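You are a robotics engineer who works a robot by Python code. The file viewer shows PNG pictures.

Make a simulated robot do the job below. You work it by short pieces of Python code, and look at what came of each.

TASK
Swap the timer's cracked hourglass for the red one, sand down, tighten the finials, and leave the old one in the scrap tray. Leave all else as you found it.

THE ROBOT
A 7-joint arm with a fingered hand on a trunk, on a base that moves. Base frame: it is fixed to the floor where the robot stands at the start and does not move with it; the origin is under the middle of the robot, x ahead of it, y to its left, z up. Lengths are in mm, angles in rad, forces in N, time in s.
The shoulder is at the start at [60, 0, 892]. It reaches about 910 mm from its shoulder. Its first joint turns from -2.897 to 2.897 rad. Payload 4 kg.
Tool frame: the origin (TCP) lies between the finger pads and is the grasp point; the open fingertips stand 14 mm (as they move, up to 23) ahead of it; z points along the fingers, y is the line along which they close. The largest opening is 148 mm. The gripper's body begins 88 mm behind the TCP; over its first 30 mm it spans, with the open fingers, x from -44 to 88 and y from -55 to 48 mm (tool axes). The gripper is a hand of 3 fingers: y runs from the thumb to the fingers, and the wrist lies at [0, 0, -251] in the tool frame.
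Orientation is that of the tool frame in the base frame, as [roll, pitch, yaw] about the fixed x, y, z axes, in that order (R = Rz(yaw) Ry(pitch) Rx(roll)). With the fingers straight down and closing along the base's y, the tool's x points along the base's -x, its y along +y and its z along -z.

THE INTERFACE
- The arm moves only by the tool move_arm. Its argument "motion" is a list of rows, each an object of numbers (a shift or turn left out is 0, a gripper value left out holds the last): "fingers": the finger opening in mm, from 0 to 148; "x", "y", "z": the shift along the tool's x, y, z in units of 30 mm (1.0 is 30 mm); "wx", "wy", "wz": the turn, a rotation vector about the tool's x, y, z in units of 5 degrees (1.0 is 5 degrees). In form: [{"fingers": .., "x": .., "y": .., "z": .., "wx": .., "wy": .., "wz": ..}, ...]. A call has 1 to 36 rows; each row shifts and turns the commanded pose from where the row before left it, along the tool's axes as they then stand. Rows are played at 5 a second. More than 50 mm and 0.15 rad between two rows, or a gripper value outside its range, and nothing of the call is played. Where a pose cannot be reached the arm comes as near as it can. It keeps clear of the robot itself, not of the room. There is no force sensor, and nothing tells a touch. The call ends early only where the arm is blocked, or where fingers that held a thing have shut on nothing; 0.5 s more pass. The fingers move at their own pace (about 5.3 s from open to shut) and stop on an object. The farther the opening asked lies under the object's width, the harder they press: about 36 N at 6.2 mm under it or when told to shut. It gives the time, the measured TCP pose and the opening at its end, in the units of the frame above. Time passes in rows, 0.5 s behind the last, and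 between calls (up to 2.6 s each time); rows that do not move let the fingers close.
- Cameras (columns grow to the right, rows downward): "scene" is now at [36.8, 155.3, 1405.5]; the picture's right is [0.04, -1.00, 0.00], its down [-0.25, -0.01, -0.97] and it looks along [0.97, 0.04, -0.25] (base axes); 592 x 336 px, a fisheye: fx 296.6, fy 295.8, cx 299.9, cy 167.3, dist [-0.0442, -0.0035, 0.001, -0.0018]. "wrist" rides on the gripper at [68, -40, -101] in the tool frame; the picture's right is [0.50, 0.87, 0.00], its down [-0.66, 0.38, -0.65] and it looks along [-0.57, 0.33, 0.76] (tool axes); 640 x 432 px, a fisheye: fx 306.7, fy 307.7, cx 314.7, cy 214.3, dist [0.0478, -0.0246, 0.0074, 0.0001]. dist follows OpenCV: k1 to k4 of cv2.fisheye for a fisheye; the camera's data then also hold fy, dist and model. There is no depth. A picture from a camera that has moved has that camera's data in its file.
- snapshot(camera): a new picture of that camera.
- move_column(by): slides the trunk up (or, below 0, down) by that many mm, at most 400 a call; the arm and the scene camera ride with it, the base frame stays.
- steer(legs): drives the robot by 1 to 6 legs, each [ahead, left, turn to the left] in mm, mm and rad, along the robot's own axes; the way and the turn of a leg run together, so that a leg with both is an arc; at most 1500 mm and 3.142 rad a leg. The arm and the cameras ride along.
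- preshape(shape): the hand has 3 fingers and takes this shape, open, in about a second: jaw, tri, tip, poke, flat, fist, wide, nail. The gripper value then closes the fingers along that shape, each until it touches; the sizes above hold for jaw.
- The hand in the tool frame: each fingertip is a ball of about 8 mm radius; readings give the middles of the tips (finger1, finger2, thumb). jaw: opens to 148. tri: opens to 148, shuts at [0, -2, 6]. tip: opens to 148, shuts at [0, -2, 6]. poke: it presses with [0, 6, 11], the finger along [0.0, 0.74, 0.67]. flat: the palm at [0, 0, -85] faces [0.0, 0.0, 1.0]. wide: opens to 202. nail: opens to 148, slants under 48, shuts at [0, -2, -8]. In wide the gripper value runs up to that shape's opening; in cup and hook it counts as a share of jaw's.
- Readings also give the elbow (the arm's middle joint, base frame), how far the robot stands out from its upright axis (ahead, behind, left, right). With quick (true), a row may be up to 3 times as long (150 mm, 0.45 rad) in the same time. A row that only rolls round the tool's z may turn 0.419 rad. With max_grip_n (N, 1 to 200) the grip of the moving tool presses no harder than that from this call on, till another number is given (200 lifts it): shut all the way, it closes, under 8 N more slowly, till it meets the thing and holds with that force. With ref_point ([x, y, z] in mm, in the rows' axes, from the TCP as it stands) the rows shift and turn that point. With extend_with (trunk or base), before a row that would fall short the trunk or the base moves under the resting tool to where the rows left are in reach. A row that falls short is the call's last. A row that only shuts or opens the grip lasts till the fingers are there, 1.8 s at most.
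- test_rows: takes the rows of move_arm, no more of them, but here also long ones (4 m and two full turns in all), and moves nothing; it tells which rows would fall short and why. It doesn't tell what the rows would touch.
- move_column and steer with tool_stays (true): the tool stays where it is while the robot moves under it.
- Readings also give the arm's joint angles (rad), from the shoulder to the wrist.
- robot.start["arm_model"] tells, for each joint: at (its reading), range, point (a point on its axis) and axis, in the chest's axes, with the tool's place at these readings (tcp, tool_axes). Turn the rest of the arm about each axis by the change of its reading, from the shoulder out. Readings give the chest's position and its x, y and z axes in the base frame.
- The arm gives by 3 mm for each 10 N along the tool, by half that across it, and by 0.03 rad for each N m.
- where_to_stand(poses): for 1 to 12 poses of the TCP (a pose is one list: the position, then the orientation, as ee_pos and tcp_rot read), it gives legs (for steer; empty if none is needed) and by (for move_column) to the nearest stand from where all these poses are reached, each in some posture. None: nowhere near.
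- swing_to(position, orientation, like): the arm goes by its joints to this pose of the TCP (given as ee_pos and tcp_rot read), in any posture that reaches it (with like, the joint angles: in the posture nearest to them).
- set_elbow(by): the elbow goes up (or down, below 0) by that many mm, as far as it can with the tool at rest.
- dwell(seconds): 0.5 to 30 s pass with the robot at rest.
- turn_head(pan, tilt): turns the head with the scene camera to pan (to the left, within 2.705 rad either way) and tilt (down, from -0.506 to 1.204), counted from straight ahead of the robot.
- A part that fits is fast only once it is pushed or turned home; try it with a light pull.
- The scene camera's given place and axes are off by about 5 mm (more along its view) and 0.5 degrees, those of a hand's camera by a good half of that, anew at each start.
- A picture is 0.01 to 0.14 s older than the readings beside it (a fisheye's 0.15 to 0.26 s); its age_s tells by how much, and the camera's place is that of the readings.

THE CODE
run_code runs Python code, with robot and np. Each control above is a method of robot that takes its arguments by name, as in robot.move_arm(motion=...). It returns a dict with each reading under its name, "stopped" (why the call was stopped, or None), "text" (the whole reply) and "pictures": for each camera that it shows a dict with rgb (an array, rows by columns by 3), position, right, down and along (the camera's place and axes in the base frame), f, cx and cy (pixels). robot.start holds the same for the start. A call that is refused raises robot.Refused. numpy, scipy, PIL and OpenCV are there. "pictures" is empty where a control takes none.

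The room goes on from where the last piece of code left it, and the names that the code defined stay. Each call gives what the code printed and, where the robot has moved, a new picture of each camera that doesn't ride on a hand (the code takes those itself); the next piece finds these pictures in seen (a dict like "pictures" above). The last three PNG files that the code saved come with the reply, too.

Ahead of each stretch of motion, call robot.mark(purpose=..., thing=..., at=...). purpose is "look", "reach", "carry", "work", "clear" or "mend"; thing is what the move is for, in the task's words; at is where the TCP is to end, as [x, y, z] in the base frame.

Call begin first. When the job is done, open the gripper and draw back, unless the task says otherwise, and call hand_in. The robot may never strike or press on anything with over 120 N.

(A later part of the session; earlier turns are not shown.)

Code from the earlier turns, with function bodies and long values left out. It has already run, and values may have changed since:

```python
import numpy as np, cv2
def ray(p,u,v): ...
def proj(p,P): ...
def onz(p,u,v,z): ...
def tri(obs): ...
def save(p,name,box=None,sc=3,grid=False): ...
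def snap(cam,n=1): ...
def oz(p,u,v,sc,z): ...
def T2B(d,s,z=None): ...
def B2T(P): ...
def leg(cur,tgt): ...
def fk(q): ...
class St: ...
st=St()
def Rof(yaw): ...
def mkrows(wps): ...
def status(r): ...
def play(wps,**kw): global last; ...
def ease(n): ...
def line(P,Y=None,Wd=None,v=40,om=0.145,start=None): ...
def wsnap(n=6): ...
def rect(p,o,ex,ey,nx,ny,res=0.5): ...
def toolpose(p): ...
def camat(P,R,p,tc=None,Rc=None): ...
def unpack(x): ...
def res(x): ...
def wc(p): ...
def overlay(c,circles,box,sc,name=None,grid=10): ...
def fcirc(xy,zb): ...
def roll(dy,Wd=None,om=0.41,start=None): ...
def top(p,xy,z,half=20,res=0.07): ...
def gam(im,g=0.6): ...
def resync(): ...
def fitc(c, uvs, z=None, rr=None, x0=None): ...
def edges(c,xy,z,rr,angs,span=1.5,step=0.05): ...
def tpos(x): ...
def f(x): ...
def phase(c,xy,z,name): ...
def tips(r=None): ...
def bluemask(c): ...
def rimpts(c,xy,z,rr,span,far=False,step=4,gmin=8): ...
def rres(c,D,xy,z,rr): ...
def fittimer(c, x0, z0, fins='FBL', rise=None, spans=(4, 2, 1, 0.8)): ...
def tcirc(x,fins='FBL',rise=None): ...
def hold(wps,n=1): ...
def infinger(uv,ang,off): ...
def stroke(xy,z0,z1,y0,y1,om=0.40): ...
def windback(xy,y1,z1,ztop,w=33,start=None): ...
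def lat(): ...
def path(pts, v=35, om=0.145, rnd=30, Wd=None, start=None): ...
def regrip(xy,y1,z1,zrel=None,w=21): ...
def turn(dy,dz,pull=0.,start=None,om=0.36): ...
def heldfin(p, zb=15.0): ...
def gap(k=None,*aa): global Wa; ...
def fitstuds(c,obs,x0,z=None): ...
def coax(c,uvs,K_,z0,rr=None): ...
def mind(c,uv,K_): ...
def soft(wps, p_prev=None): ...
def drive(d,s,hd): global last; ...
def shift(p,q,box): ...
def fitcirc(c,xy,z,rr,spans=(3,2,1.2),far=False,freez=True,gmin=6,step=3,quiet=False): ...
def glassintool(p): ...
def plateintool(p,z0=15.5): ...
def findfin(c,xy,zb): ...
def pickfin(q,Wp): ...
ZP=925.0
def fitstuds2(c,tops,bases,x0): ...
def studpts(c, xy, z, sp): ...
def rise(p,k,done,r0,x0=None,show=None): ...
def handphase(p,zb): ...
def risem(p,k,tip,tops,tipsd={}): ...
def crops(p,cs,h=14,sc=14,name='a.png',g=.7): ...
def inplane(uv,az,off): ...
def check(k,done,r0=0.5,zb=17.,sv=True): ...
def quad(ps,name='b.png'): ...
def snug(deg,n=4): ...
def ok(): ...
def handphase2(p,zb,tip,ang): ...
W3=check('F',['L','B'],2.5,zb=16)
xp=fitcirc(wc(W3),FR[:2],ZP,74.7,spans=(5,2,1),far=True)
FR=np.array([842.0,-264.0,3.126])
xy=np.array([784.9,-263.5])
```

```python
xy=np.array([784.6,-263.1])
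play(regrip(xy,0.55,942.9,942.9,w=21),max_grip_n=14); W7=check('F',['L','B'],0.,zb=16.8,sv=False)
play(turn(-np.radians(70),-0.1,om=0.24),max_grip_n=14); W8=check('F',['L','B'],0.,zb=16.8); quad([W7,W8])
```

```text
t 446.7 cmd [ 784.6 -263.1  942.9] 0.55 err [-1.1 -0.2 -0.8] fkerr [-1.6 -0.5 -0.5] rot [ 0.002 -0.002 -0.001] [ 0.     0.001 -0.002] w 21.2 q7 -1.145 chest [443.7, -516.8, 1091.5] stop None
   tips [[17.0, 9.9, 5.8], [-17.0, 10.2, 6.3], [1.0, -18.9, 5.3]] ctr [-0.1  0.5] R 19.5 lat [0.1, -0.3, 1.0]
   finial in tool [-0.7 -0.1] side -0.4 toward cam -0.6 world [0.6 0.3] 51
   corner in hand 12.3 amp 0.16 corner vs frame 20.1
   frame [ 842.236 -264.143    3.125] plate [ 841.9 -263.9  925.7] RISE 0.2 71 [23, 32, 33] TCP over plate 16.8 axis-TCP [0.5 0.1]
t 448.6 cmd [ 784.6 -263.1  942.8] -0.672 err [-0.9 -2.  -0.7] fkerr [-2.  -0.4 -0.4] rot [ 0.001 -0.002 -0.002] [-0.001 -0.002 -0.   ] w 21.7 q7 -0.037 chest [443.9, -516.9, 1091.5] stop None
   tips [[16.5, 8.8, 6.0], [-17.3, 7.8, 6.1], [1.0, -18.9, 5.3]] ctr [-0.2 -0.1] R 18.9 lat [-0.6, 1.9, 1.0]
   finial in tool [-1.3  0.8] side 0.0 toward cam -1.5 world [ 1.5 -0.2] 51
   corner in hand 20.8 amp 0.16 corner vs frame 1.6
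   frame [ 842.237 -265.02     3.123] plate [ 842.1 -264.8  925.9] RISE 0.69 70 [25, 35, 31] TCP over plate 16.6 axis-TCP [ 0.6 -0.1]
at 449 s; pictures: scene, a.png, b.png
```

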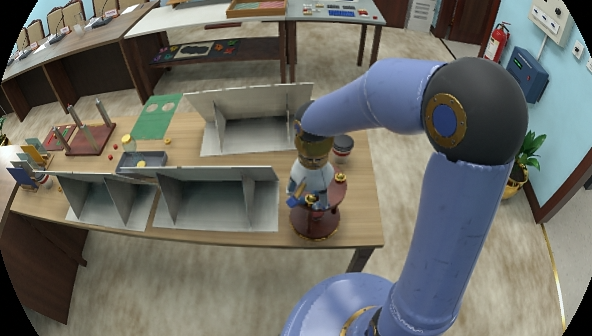

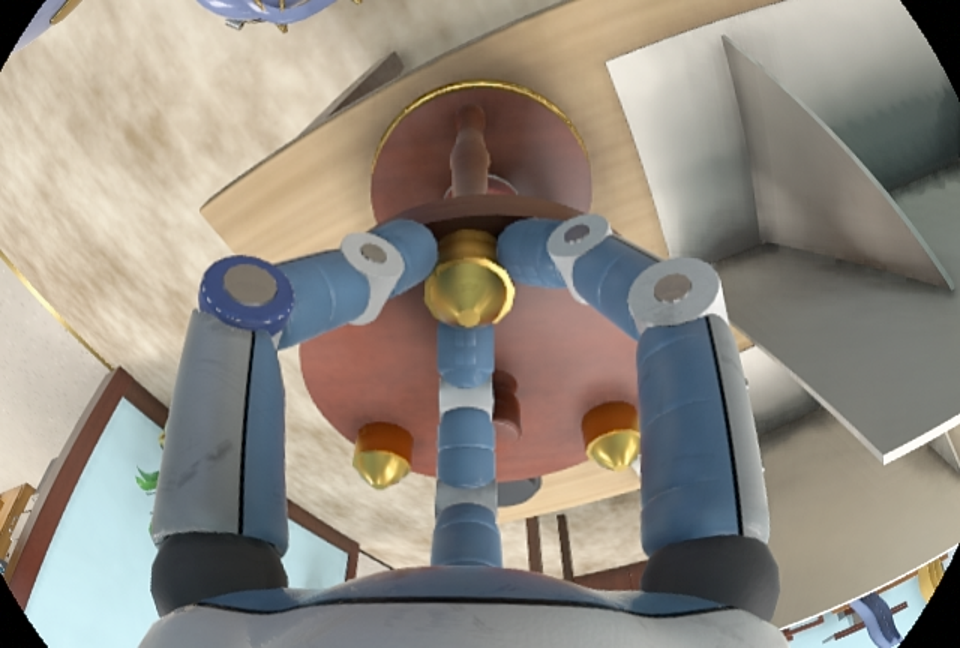

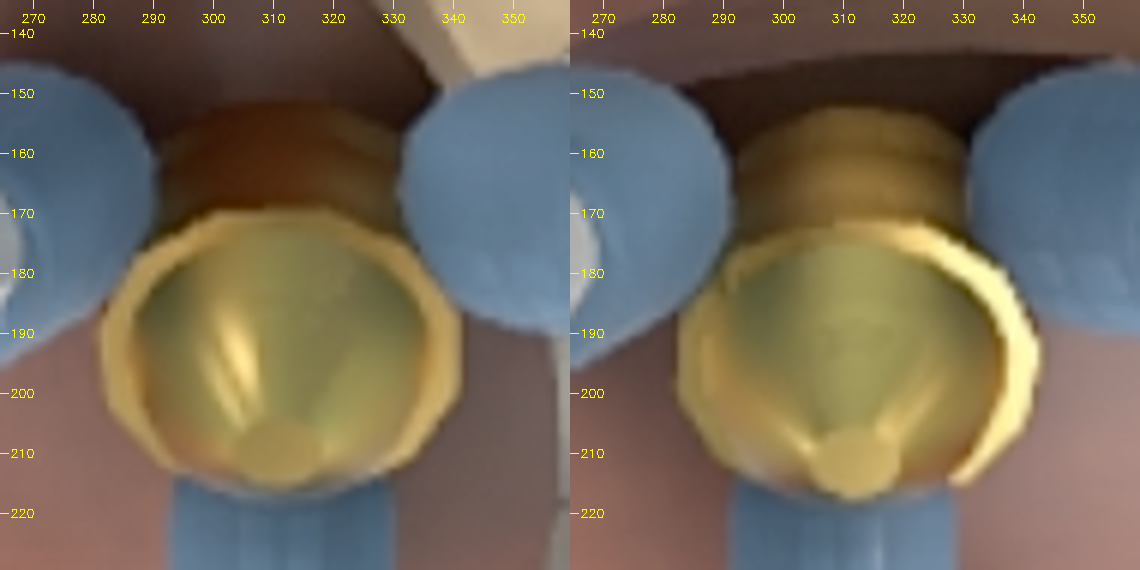

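```python
play([(st.p.copy(),st.yaw,18)],max_grip_n=14); W8b=check('F',['L','B'],0.,zb=16.7,sv=False)
assert abs(lat()).max()<4
play(snug(28,3)[1:],max_grip_n=14); W9=check('F',['L','B'],0.,zb=16.7); quad([W8b,W9])
```

```text
t 449.4 cmd [ 784.6 -263.1  942.8] -0.672 err [-0.7 -2.2 -1.2] fkerr [-1.5 -0.6 -0.7] rot [-0.001 -0.003 -0.001] [ 0.001 -0.003  0.001] w 21.2 q7 -0.04 chest [443.8, -516.9, 1091.5] stop None
   tips [[14.1, 8.5, 5.1], [-16.5, 8.1, 4.4], [0.0, -17.0, 5.2]] ctr [-1.1  0.3] R 17.3 lat [0.3, 1.2, -0.0]
   finial in tool [-1.5  1.1] side 0.2 toward cam -1.9 world [ 1.9 -0.1] 38
   corner in hand 19.6 amp 0.16 corner vs frame 2.8
   frame [ 842.968 -265.047    3.124] plate [ 843.  -264.8  926. ] RISE 0.4 70 [24, 35, 27] TCP over plate 16.2 axis-TCP [ 1.1 -0. ]
t 450.5 cmd [ 784.6 -263.1  942.8] -1.16 err [-0.7 -2.1 -0.9] fkerr [-2.1 -0.5 -1. ] rot [-0.004  0.002  0.004] [-0.002  0.     0.003] w 20.5 q7 0.408 chest [443.7, -516.8, 1091.4] stop None
   tips [[16.1, 7.4, 5.8], [-15.5, 8.9, 6.0], [-0.5, -16.7, 5.3]] ctr [-0.1  0.8] R 17.5 lat [-1.6, 0.0, -0.5]
   finial in tool [-0.8  0.9] side 0.3 toward cam -1.1 world [ 1.1 -0.4] 42
   corner in hand 15.4 amp 0.17 corner vs frame 9.0
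   frame [ 842.215 -267.237    3.088] plate [ 841.6 -266.6  925.9] RISE -0.21 39 [24, 13, 8] TCP over plate 16.3 axis-TCP [ 0.6 -0.2]
at 450 s; pictures: scene, a.png, b.png
```

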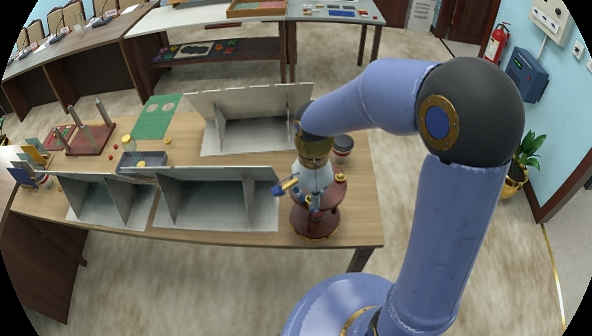

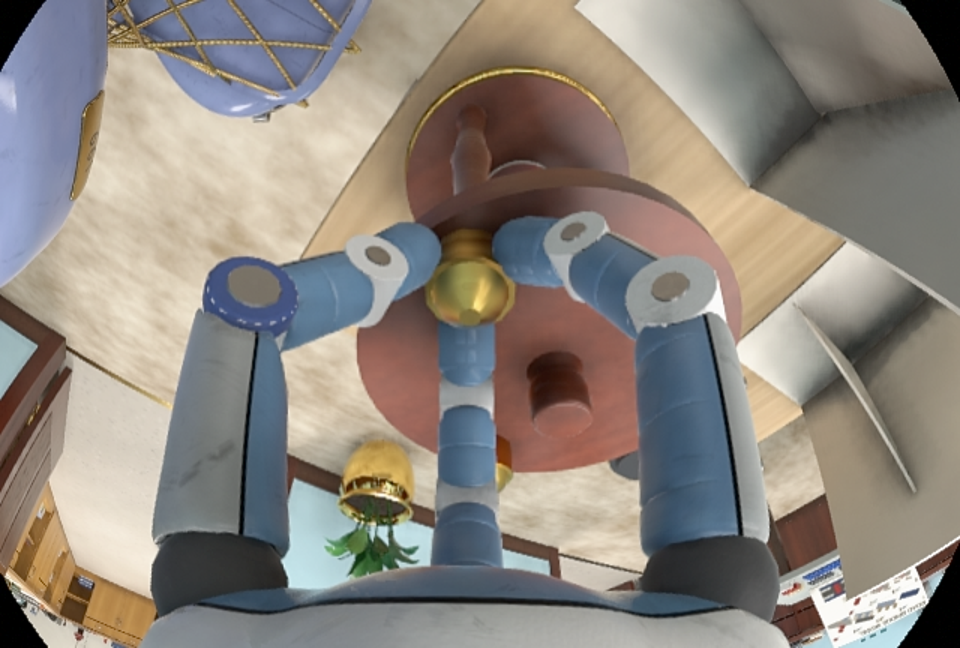

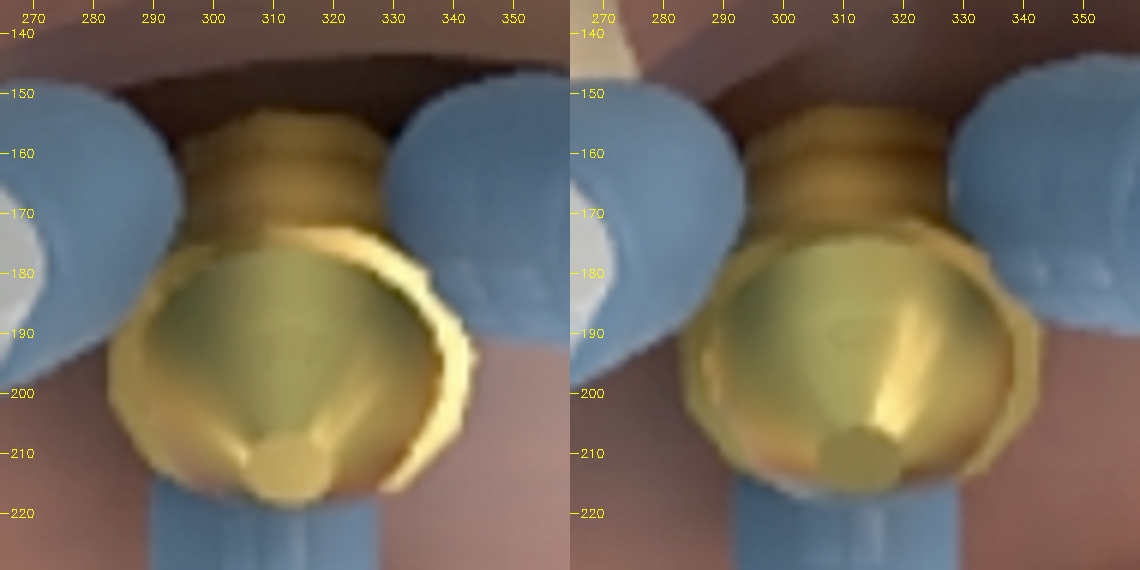

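```python
play(snug(22,3)[1:]+[(st.p.copy(),st.yaw-np.radians(22),None)],max_grip_n=15); Wk=check('F',['L','B'],0.,zb=16.5); quad([W9,Wk])
```

```text
t 451.7 cmd [ 784.6 -263.1  942.8] -1.544 err [-0.9 -1.8 -1.2] fkerr [-2.2 -0.2 -1.3] rot [-0.001  0.004  0.005] [-0.002  0.003  0.006] w 21.8 q7 0.759 chest [443.7, -516.5, 1091.5] stop None
   tips [[16.1, 7.0, 5.3], [-14.9, 9.9, 5.0], [0.1, -16.8, 5.0]] ctr [-0.1  0.6] R 17.4 lat [-2.0, -1.1, 0.1]
   finial in tool [-0.9  0.9] side 0.3 toward cam -1.2 world [ 0.9 -0.9] 36
   corner in hand 9.8 amp 0.13 corner vs frame 22.6
   frame [ 842.094 -265.157    3.124] plate [ 841.7 -264.5  926.2] RISE -0.01 75 [23, 34, 35] TCP over plate 15.8 axis-TCP [ 0.6 -0.4]
at 452 s; pictures: scene, a.png, b.png
```

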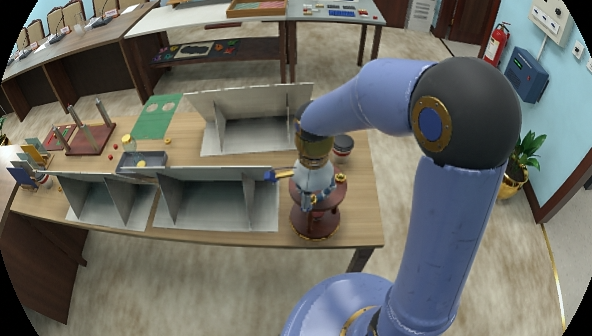

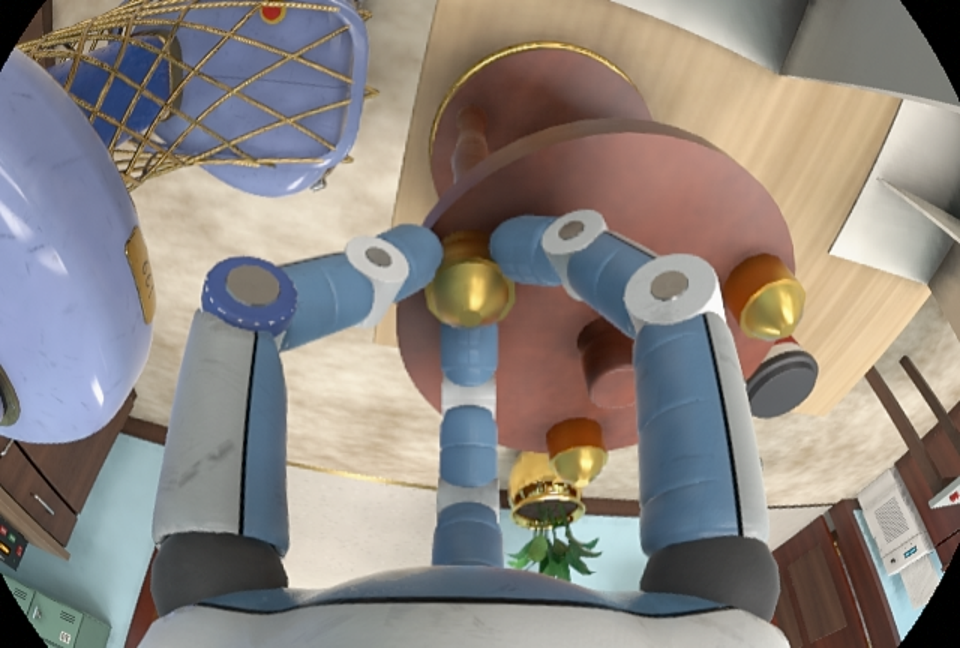

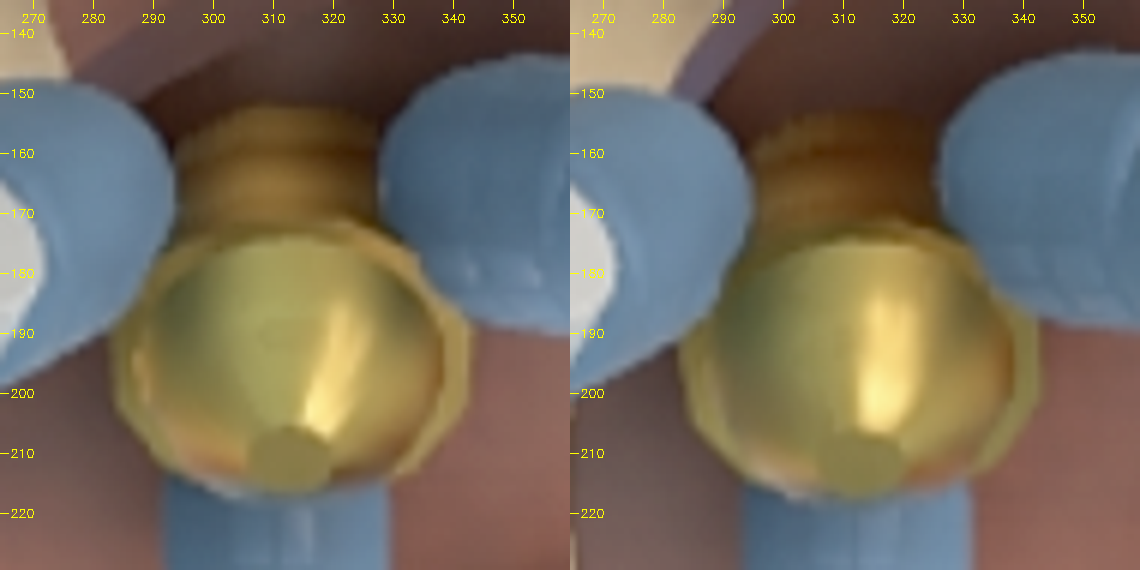

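```python
play(snug(22,3)[1:]+[(st.p.copy(),st.yaw-np.radians(22),None)],max_grip_n=15); Wl=check('F',['L','B'],0.,zb=16.2); quad([Wk,Wl])
```

```text
t 453.0 cmd [ 784.6 -263.1  942.8] -1.928 err [-0.3  0.3 -0.9] fkerr [-1.4  0.4 -1.4] rot [-0.002  0.001  0.003] [-0.001  0.003  0.005] w 21.1 q7 1.117 chest [443.9, -516.4, 1091.5] stop None
   tips [[15.9, 4.7, 4.4], [-14.7, 10.0, 6.2], [0.1, -16.8, 5.0]] ctr [-0.6  0.3] R 17.1 lat [-3.9, -1.3, 0.1]
   finial in tool [-1.3  0.5] side -0.2 toward cam -1.3 world [ 0.  -1.4] 42
   corner in hand 29.6 amp 0.18 corner vs frame 10.8
   frame [ 841.991 -265.192    3.12 ] plate [ 841.8 -264.6  926.4] RISE -0.21 49 [21, 9, 37] TCP over plate 15.7 axis-TCP [-0. -1.]
at 453 s; pictures: scene, a.png, b.png
```

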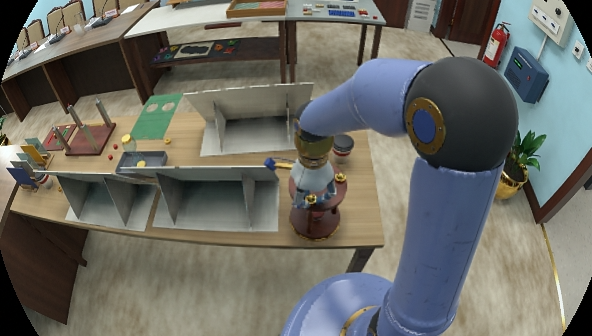

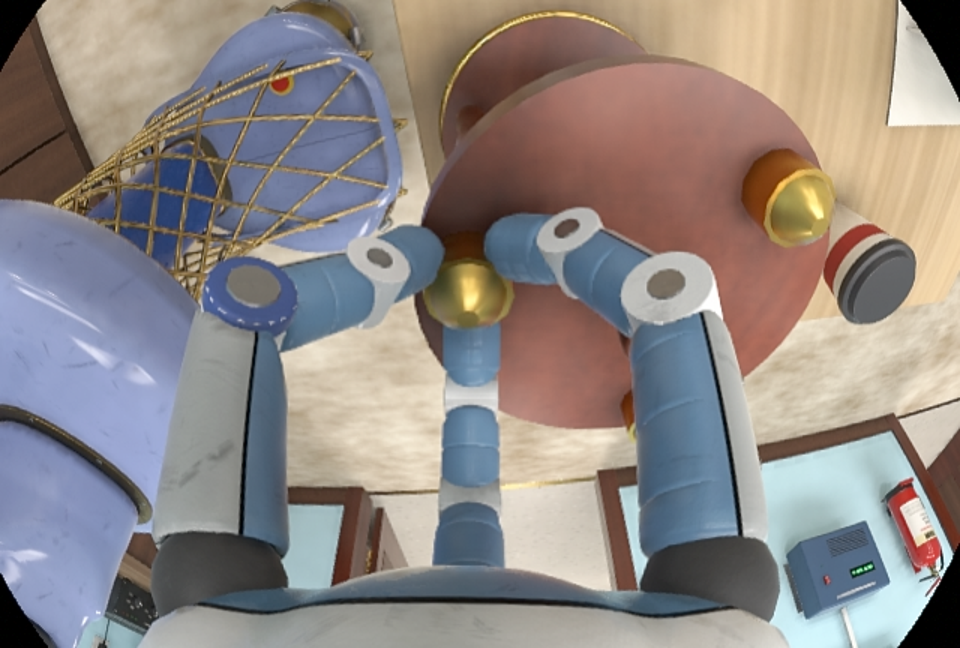

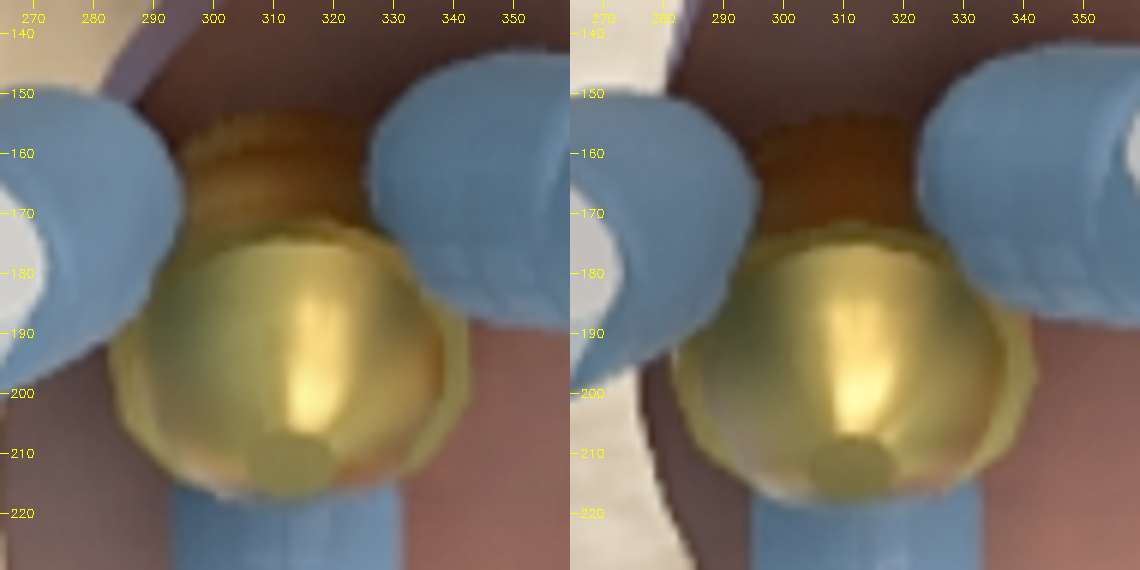

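```python
P=np.array([785.0,-263.9,943.3])
play([(st.p.copy(),st.yaw+0.05,31),(P,st.yaw+0.19,None),(P,st.yaw+0.33,None),(P,st.yaw+0.40,None),(P,st.yaw+0.40,20)],max_grip_n=18); Wj=check('F',['L','B'],0.,zb=16.7,sv=False)
assert abs(lat()).max()<5
play(snug(24,3)[1:]+[(st.p.copy(),st.yaw-np.radians(24),None)],max_grip_n=18); Wk=check('F',['L','B'],0.,zb=16.7); quad([Wj,Wk])
```

```text
t 456.0 cmd [ 785.  -263.9  943.3] -1.528 err [-1.5  0.3 -2.1] fkerr [-1.5  0.6 -1.6] rot [-0.004  0.     0.003] [-0.003  0.     0.001] w 22.9 q7 0.75 chest [444.0, -516.9, 1091.4] stop None
   tips [[15.2, 7.5, 4.9], [-15.3, 8.7, 4.8], [-0.1, -18.1, 5.2]] ctr [-0.4 -0.6] R 17.5 lat [-1.1, 0.1, -0.1]
   finial in tool [-0.9 -0.1] side -0.5 toward cam -0.8 world [-0.  -0.9] 40
   corner in hand 21.7 amp 0.19 corner vs frame 11.6
   frame [ 841.496 -264.926    3.125] plate [ 841.2 -264.4  926.2] RISE -0.05 66 [22, 34, 35] TCP over plate 15.8 axis-TCP [-0.5 -0.4]
t 457.5 cmd [ 785.  -263.9  943.3] -1.947 err [-0.4  0.5 -1.1] fkerr [-1.5  1.9 -1.4] rot [-0.003 -0.004  0.005] [-0.002 -0.003  0.006] w 23.1 q7 1.138 chest [443.8, -516.3, 1091.4] stop None
   tips [[16.0, 4.4, 4.4], [-13.2, 10.2, 4.6], [-0.2, -16.8, 4.8]] ctr [-0.1 -0.1] R 16.7 lat [-4.2, -2.2, -0.2]
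   finial in tool [-1.1 -0.2] side -0.8 toward cam -0.8 world [-0.6 -0.9] 38
   corner in hand 29.2 amp 0.21 corner vs frame 10.2
   frame [ 841.668 -265.288    3.117] plate [ 841.1 -264.5  926.5] RISE -0.46 50 [22, 8, 34] TCP over plate 16.0 axis-TCP [-0.7 -0.8]
at 458 s; pictures: scene, a.png, b.png
```

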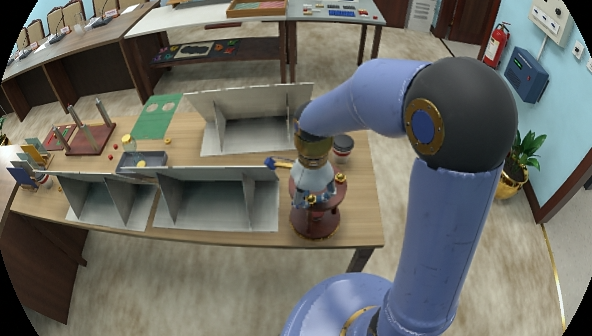

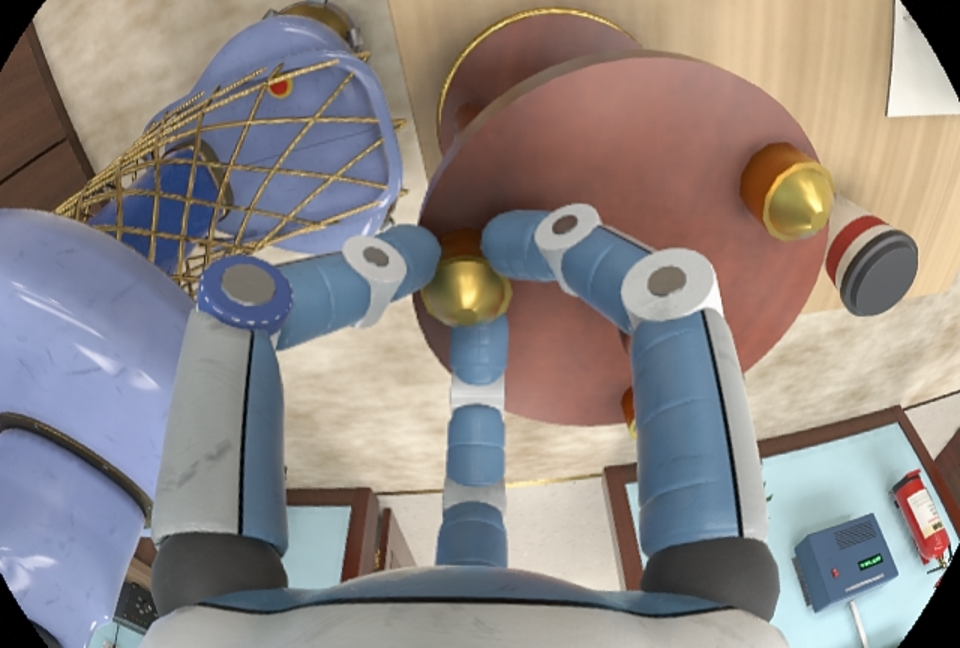

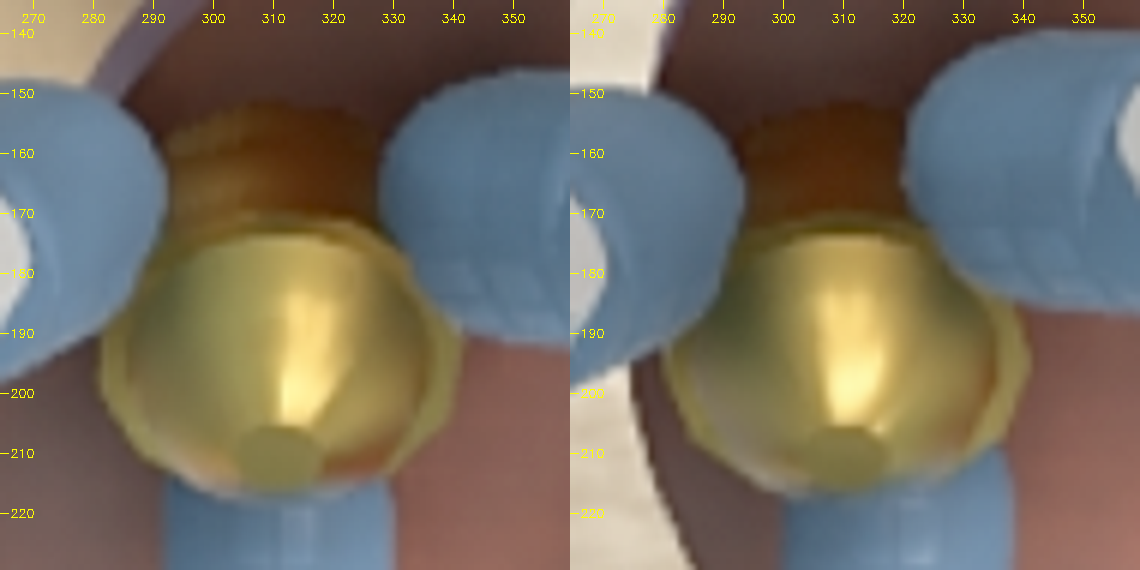

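```python
y0=st.yaw
play([(st.p.copy(),y0-np.radians(a),None) for a in (5,11,14,14)],max_grip_n=18); Wm=check('F',['L','B'],0.,zb=16.4); quad([Wk,Wm])
```

```text
t 458.6 cmd [ 785.  -263.9  943.3] -2.192 err [-0.5  0.6 -1.3] fkerr [-1.   1.8 -1.2] rot [-0.002 -0.002  0.012] [-0.001 -0.004  0.012] w 22.6 q7 1.36 chest [443.8, -516.3, 1091.5] stop None
   tips [[16.0, 4.4, 4.4], [-13.2, 10.2, 4.6], [-0.2, -16.8, 4.8]] ctr [-0.1 -0.1] R 16.7 lat [-4.2, -2.2, -0.2]
   finial in tool [-1.6 -0.2] side -1.0 toward cam -1.3 world [-1.1 -1.2] 31
   corner in hand 23.7 amp 0.22 corner vs frame 1.6
   frame [ 841.26  -266.009    3.103] plate [ 841.3 -265.5  926.6] RISE 0.16 45 [21, 1, 37] TCP over plate 15.8 axis-TCP [-1.2 -0.6]
at 459 s; pictures: scene, a.png, b.png
```

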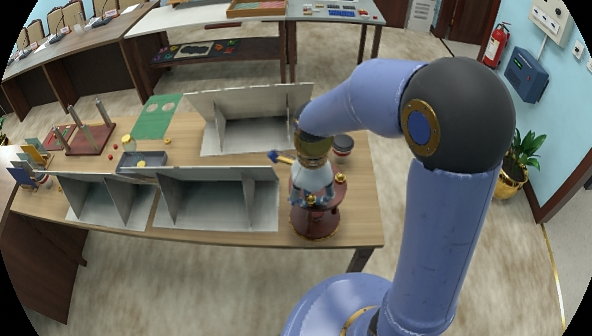

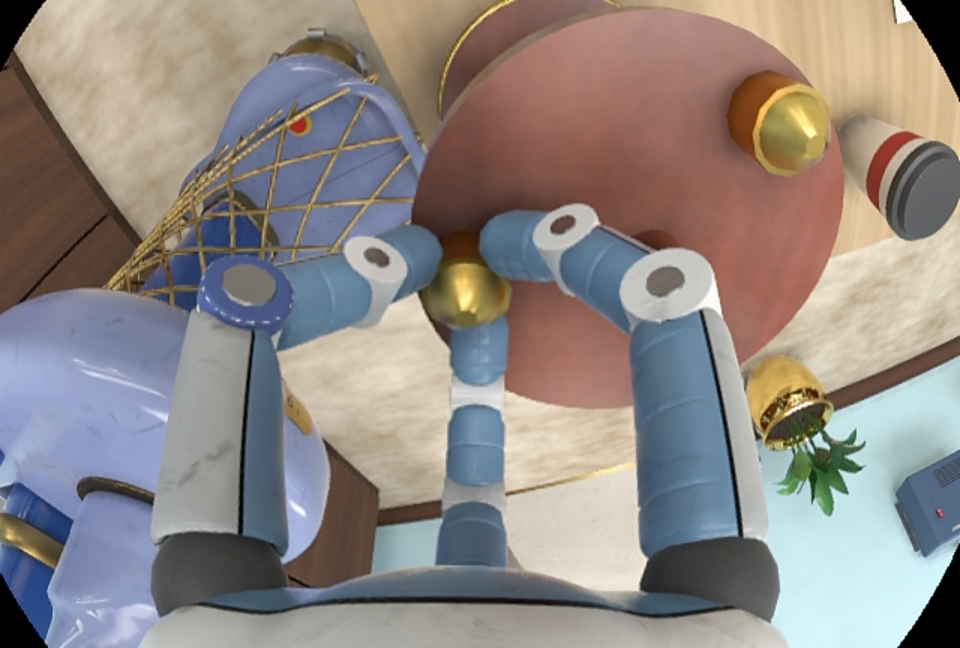

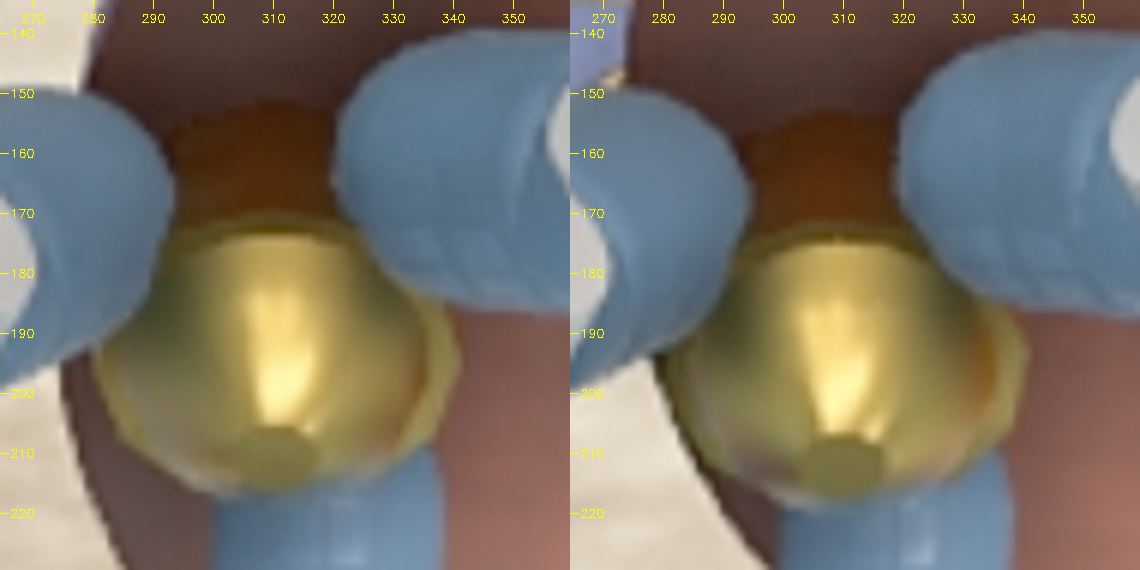

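```python
c=wc(Wm); x=fittimer(c,np.array([841.3,-265.7,3.105]),926.3,'FL')
FR=x[:3].copy(); SX=tpos(FR)
phase(c,SX['L'],x[3]+14.8,'L'); print(np.degrees(FR[2])%30)
c=wc(Wk); x2=fittimer(c,np.array([841.5,-265,3.117]),926.3,'FL'); phase(c,tpos(x2)['L'],x2[3]+14.8,'L'); print(np.degrees(x2[2])%30)
```

```text
timer [ 841.283 -265.548    3.109  926.627    0.   ] n [66, 18, 30] med 0.12 {'F': array([ 783.3, -263.7]), 'B': array([ 868.6, -316.7]), 'L': array([ 871.9, -216.3])}
L r 12.78 c [ 872.29 -216.89] amp 0.07 corner deg 8.8
28.150111353849013
timer [ 841.284 -264.804    3.104  926.383    0.   ] n [62, 18, 29] med 0.14 {'F': array([ 783.3, -262.6]), 'B': array([ 868.4, -316.1]), 'L': array([ 872.1, -215.7])}
L r 12.82 c [ 872.24 -215.85] amp 0.15 corner deg 7.7
27.871650332199664
at 459 s; pictures: none, as the robot has not moved
```

```python
robot.mark(purpose='clear',thing='finial',at=[785,-264,970])
play([(st.p.copy(),st.yaw+0.08,33)],max_grip_n=7)
xy=np.array([873.2,-216.2])
robot.mark(purpose='reach',thing='finial',at=[873.2,-216.2,943.0])
wp=soft(path([(np.r_[st.p[:2],978],-2.0),(np.r_[xy,978],-1.2),(np.r_[xy,958],-1.12)],v=22,rnd=12))
print(np.array([np.r_[w[0],w[1]] for w in wp]).round(2)); play(wp)
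W=wsnap(6); x=fittimer(wc(W),FR,926,'FBL'); print(toolpose(W)[0]); save(W,'a.png',sc=1.5)
```

```text
t 459.3 cmd [ 785.  -263.9  943.3] -2.112 err [-0.8 -0.6  0.6] fkerr [-1.7  0.4  0.4] rot [-0.002 -0.003  0.   ] [-0.001 -0.004  0.   ] w 24.3 q7 1.293 chest [443.6, -516.7, 1091.5] stop None
[[ 785.   -263.9   953.86   -2.08]
 [ 787.12 -262.75  974.32   -1.99]
 [ 801.15 -255.16  978.     -1.85]
 [ 816.49 -246.87  978.     -1.71]
 [ 831.83 -238.57  978.     -1.58]
 [ 847.17 -230.28  978.     -1.44]
 [ 862.51 -221.98  978.     -1.3 ]
 [ 873.18 -216.21  968.55   -1.16]
 [ 873.19 -216.2   960.96   -1.13]
 [ 873.2  -216.2   958.42   -1.12]
 [ 873.2  -216.2   958.     -1.12]]
t 461.6 cmd [ 873.2 -216.2  958. ] -1.12 err [-1.8  0.9  0.7] fkerr [-2.3  0.8  0.1] rot [-0.004  0.002 -0.005] [-0.004  0.003 -0.004] w 33.4 q7 0.365 chest [443.7, -516.7, 1091.8] stop None
timer [ 841.728 -264.589    3.114  923.18     0.   ] n [62, 32, 12, 33] med 0.13 {'F': array([ 783.8, -263. ]), 'B': array([ 869.3, -315.6]), 'L': array([ 872.1, -215.2])}
[ 871.83316859 -215.63595962  958.27230086]
at 462 s; pictures: scene, a.png
```

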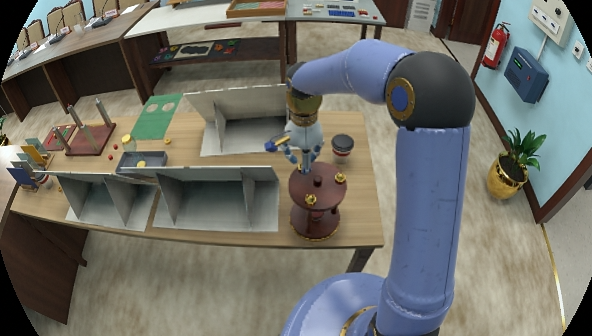

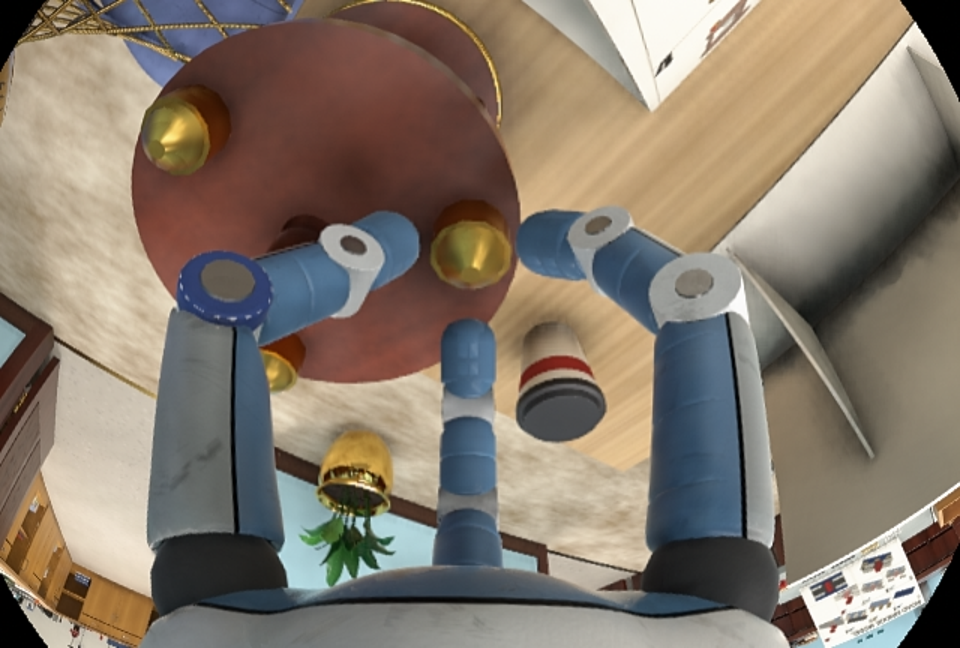

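```python
FR=np.array([841.6,-264.9,3.114]); SX=tpos(FR)
xy=np.array([873.3,-215.9])
play([(np.r_[xy,z],-1.12,None) for z in (952,946,943.2,942.6)]+[(np.r_[xy,942.6],-1.12,20)],max_grip_n=17); Wj=check('L',['F','B'],0.,zb=16.8,sv=False)
assert abs(lat()).max()<4
robot.mark(purpose='work',thing='finial',at=[873.3,-215.9,942.6])
play(snug(26,3)[1:]+[(st.p.copy(),st.yaw-np.radians(26),None)],max_grip_n=17); Wk=check('L',['F','B'],0.,zb=16.8); quad([Wj,Wk])
```

```text
t 463.6 cmd [ 873.3 -215.9  942.6] -1.12 err [-1.8  0.1  1.5] fkerr [-1.3  0.1 -0.1] rot [-0.001  0.002  0.004] [-0.004  0.003  0.003] w 20.8 q7 0.365 chest [444.0, -516.6, 1091.8] stop None
   tips [[16.2, 8.9, 6.3], [-16.1, 8.6, 5.4], [-0.4, -18.3, 6.2]] ctr [0.1 0. ] R 18.3 lat [-0.4, 0.6, -0.4]
   finial in tool [ 0.4 -0.3] side -0.1 toward cam 0.5 world [-0.4  0.2] 51
   corner in hand 18.6 amp 0.16 corner vs frame 8.8
   frame [ 841.693 -265.261    3.115] plate [ 841.3 -264.6  925.7] RISE 0.09 43 [25, 39, 1] TCP over plate 17.4 axis-TCP [-0.2  0. ]
t 465.1 cmd [ 873.3 -215.9  942.6] -1.574 err [-0.1  1.  -0.3] fkerr [-2.3  0.7 -0.5] rot [-0.002  0.003  0.006] [-0.003  0.003  0.007] w 22.1 q7 0.761 chest [443.7, -516.4, 1091.8] stop None
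   tips [[16.5, 4.9, 5.2], [-13.6, 10.5, 5.3], [-0.2, -18.1, 5.3]] ctr [-0.1 -0.6] R 17.5 lat [-4.0, -2.3, -0.2]
   finial in tool [-0.4  0.1] side -0.1 toward cam -0.4 world [ 0.1 -0.4] 42
   corner in hand 24.4 amp 0.18 corner vs frame 7.0
   frame [ 842.15  -265.109    3.111] plate [ 841.8 -264.2  925.6] RISE -0.05 66 [24, 33, 32] TCP over plate 16.8 axis-TCP [ 0.2 -0.5]
at 465 s; pictures: scene, a.png, b.png
```

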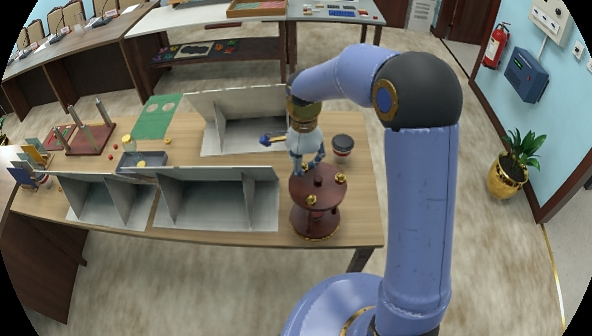

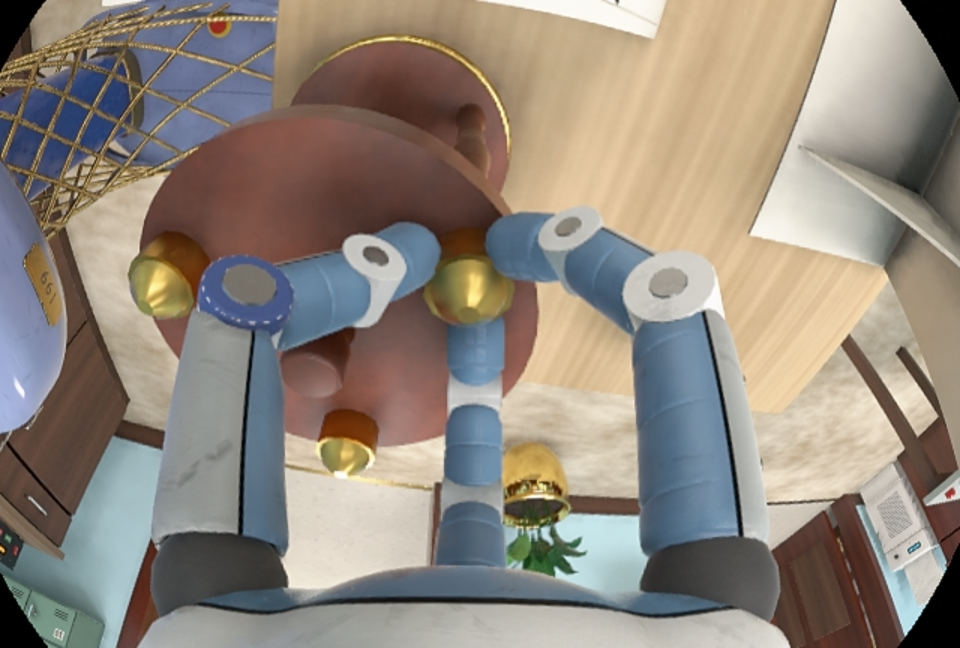

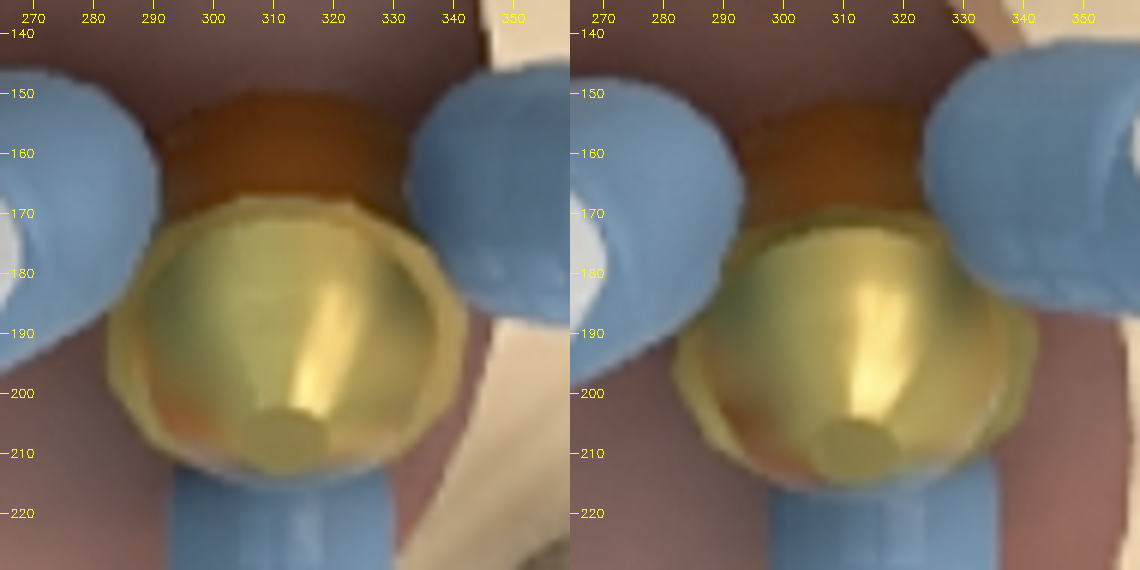

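```python
y0=st.yaw
play([(st.p.copy(),y0-np.radians(a),None) for a in (5,11,14,14)],max_grip_n=18); Wm=check('L',['F','B'],0.,zb=16.7); quad([Wk,Wm])
```

```text
t 466.0 cmd [ 873.3 -215.9  942.6] -1.818 err [-0.4  2.1 -0.5] fkerr [-1.6  2.5  0.1] rot [-0.001  0.003  0.011] [-0.001  0.004  0.012] w 22.6 q7 0.972 chest [443.8, -516.4, 1091.8] stop None
   tips [[16.5, 4.9, 5.2], [-13.6, 10.5, 5.3], [0.5, -16.6, 4.9]] ctr [0.1 0.4] R 17.0 lat [-4.0, -2.3, 0.5]
   finial in tool [-1.1 -0.3] side -0.8 toward cam -0.8 world [-0.5 -1. ] 31
   corner in hand 12.7 amp 0.2 corner vs frame 4.7
   frame [ 840.124 -263.015    3.088] plate [ 840.  -263.   925.5] RISE 0.33 56 [25, 22, 29] TCP over plate 16.9 axis-TCP [-0.8 -0.1]
at 466 s; pictures: scene, a.png, b.png
```

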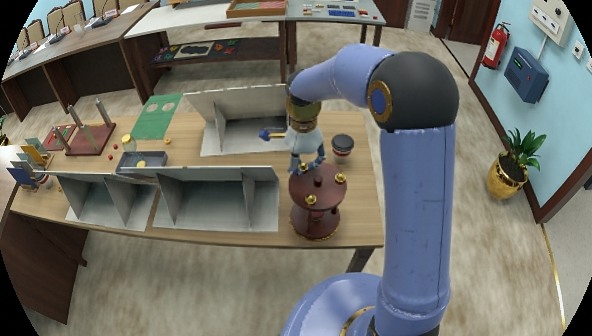

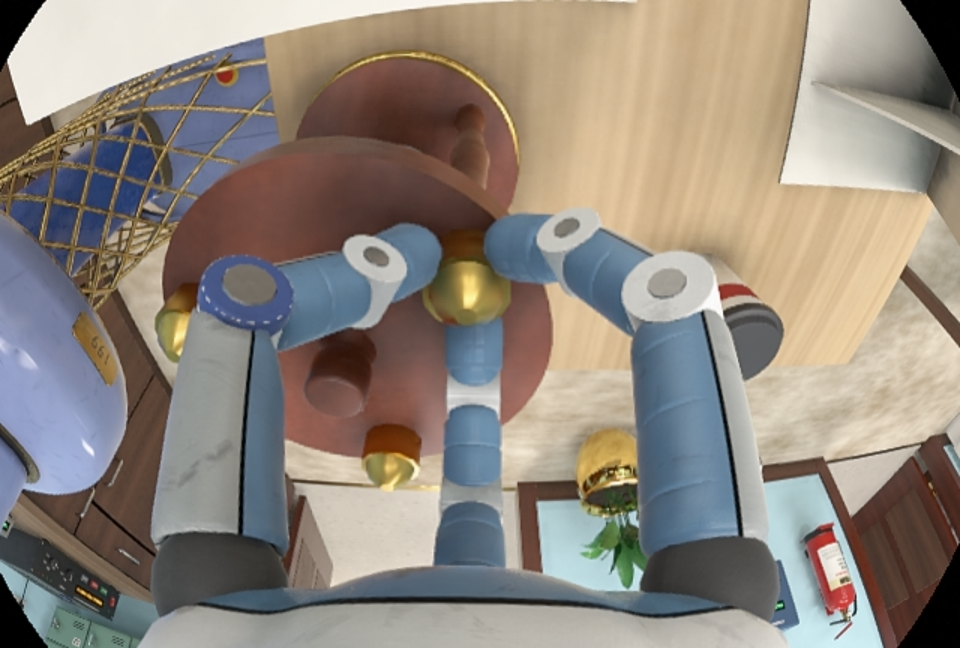

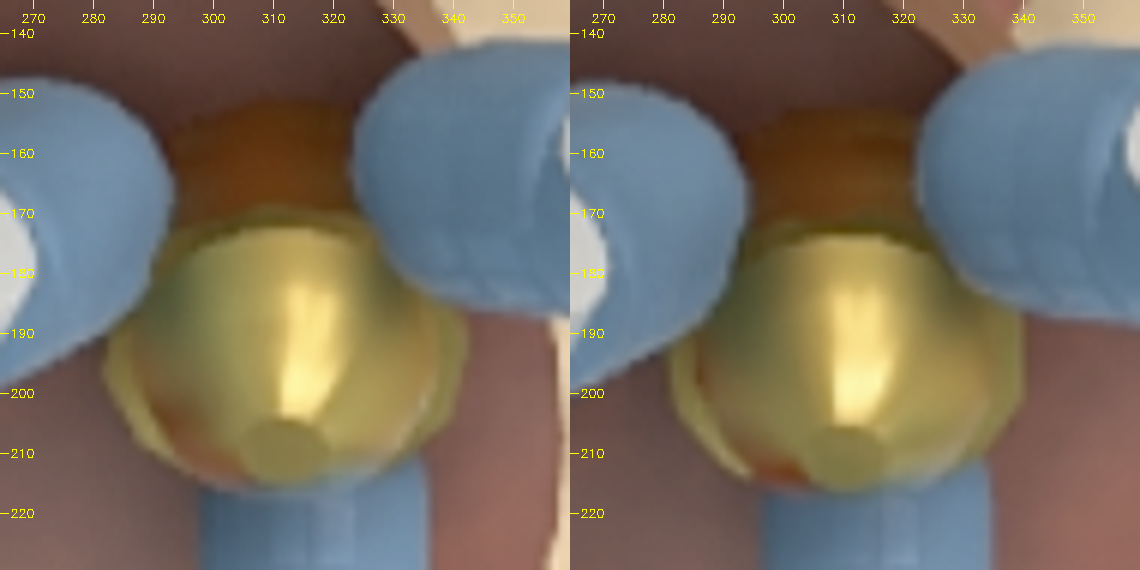

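```python
E=np.array([830.,-400.,1060.])
robot.mark(purpose='clear',thing='timer',at=list(E))
p0=st.p.copy(); y0=st.yaw+0.08
wp=[(p0,y0,36),(p0+[0,0,3],y0,None)]+soft(path([(np.r_[p0[:2],1030],y0+0.15),(E,y0+0.9)],v=32,rnd=40,start=(p0+[0,0,3],y0)))
wp=[(p,y,60 if i>=5 else w) for i,(p,y,w) in enumerate(wp)]
print(robot.test_rows(motion=mkrows(wp))['text'][:300])
play(wp,max_grip_n=7)
S=snap('scene',10); save(S,'a.png',(250,130,400,260),7); save(S,'b.png',(95,120,195,195),9)
W=wsnap(8); save(W,'c.png',sc=2)
```

```text
every row is in reach
fingertips at the last pose, as now bent (base frame): [[822.0, -385.0, 1055.0], [846.0, -403.0, 1055.0], [816.0, -411.0, 1055.0]]
t 469.7 cmd [ 830. -400. 1060.] -0.838 err [-1.2  0.2 -0.2] fkerr [-1.7 -0.4 -0.9] rot [ 0.003  0.002 -0.   ] [-0.001  0.    -0.   ] w 60.2 q7 -0.443 chest [443.7, -516.8, 1091.8] stop None
at 470 s; pictures: scene, a.png, b.png, c.png
```

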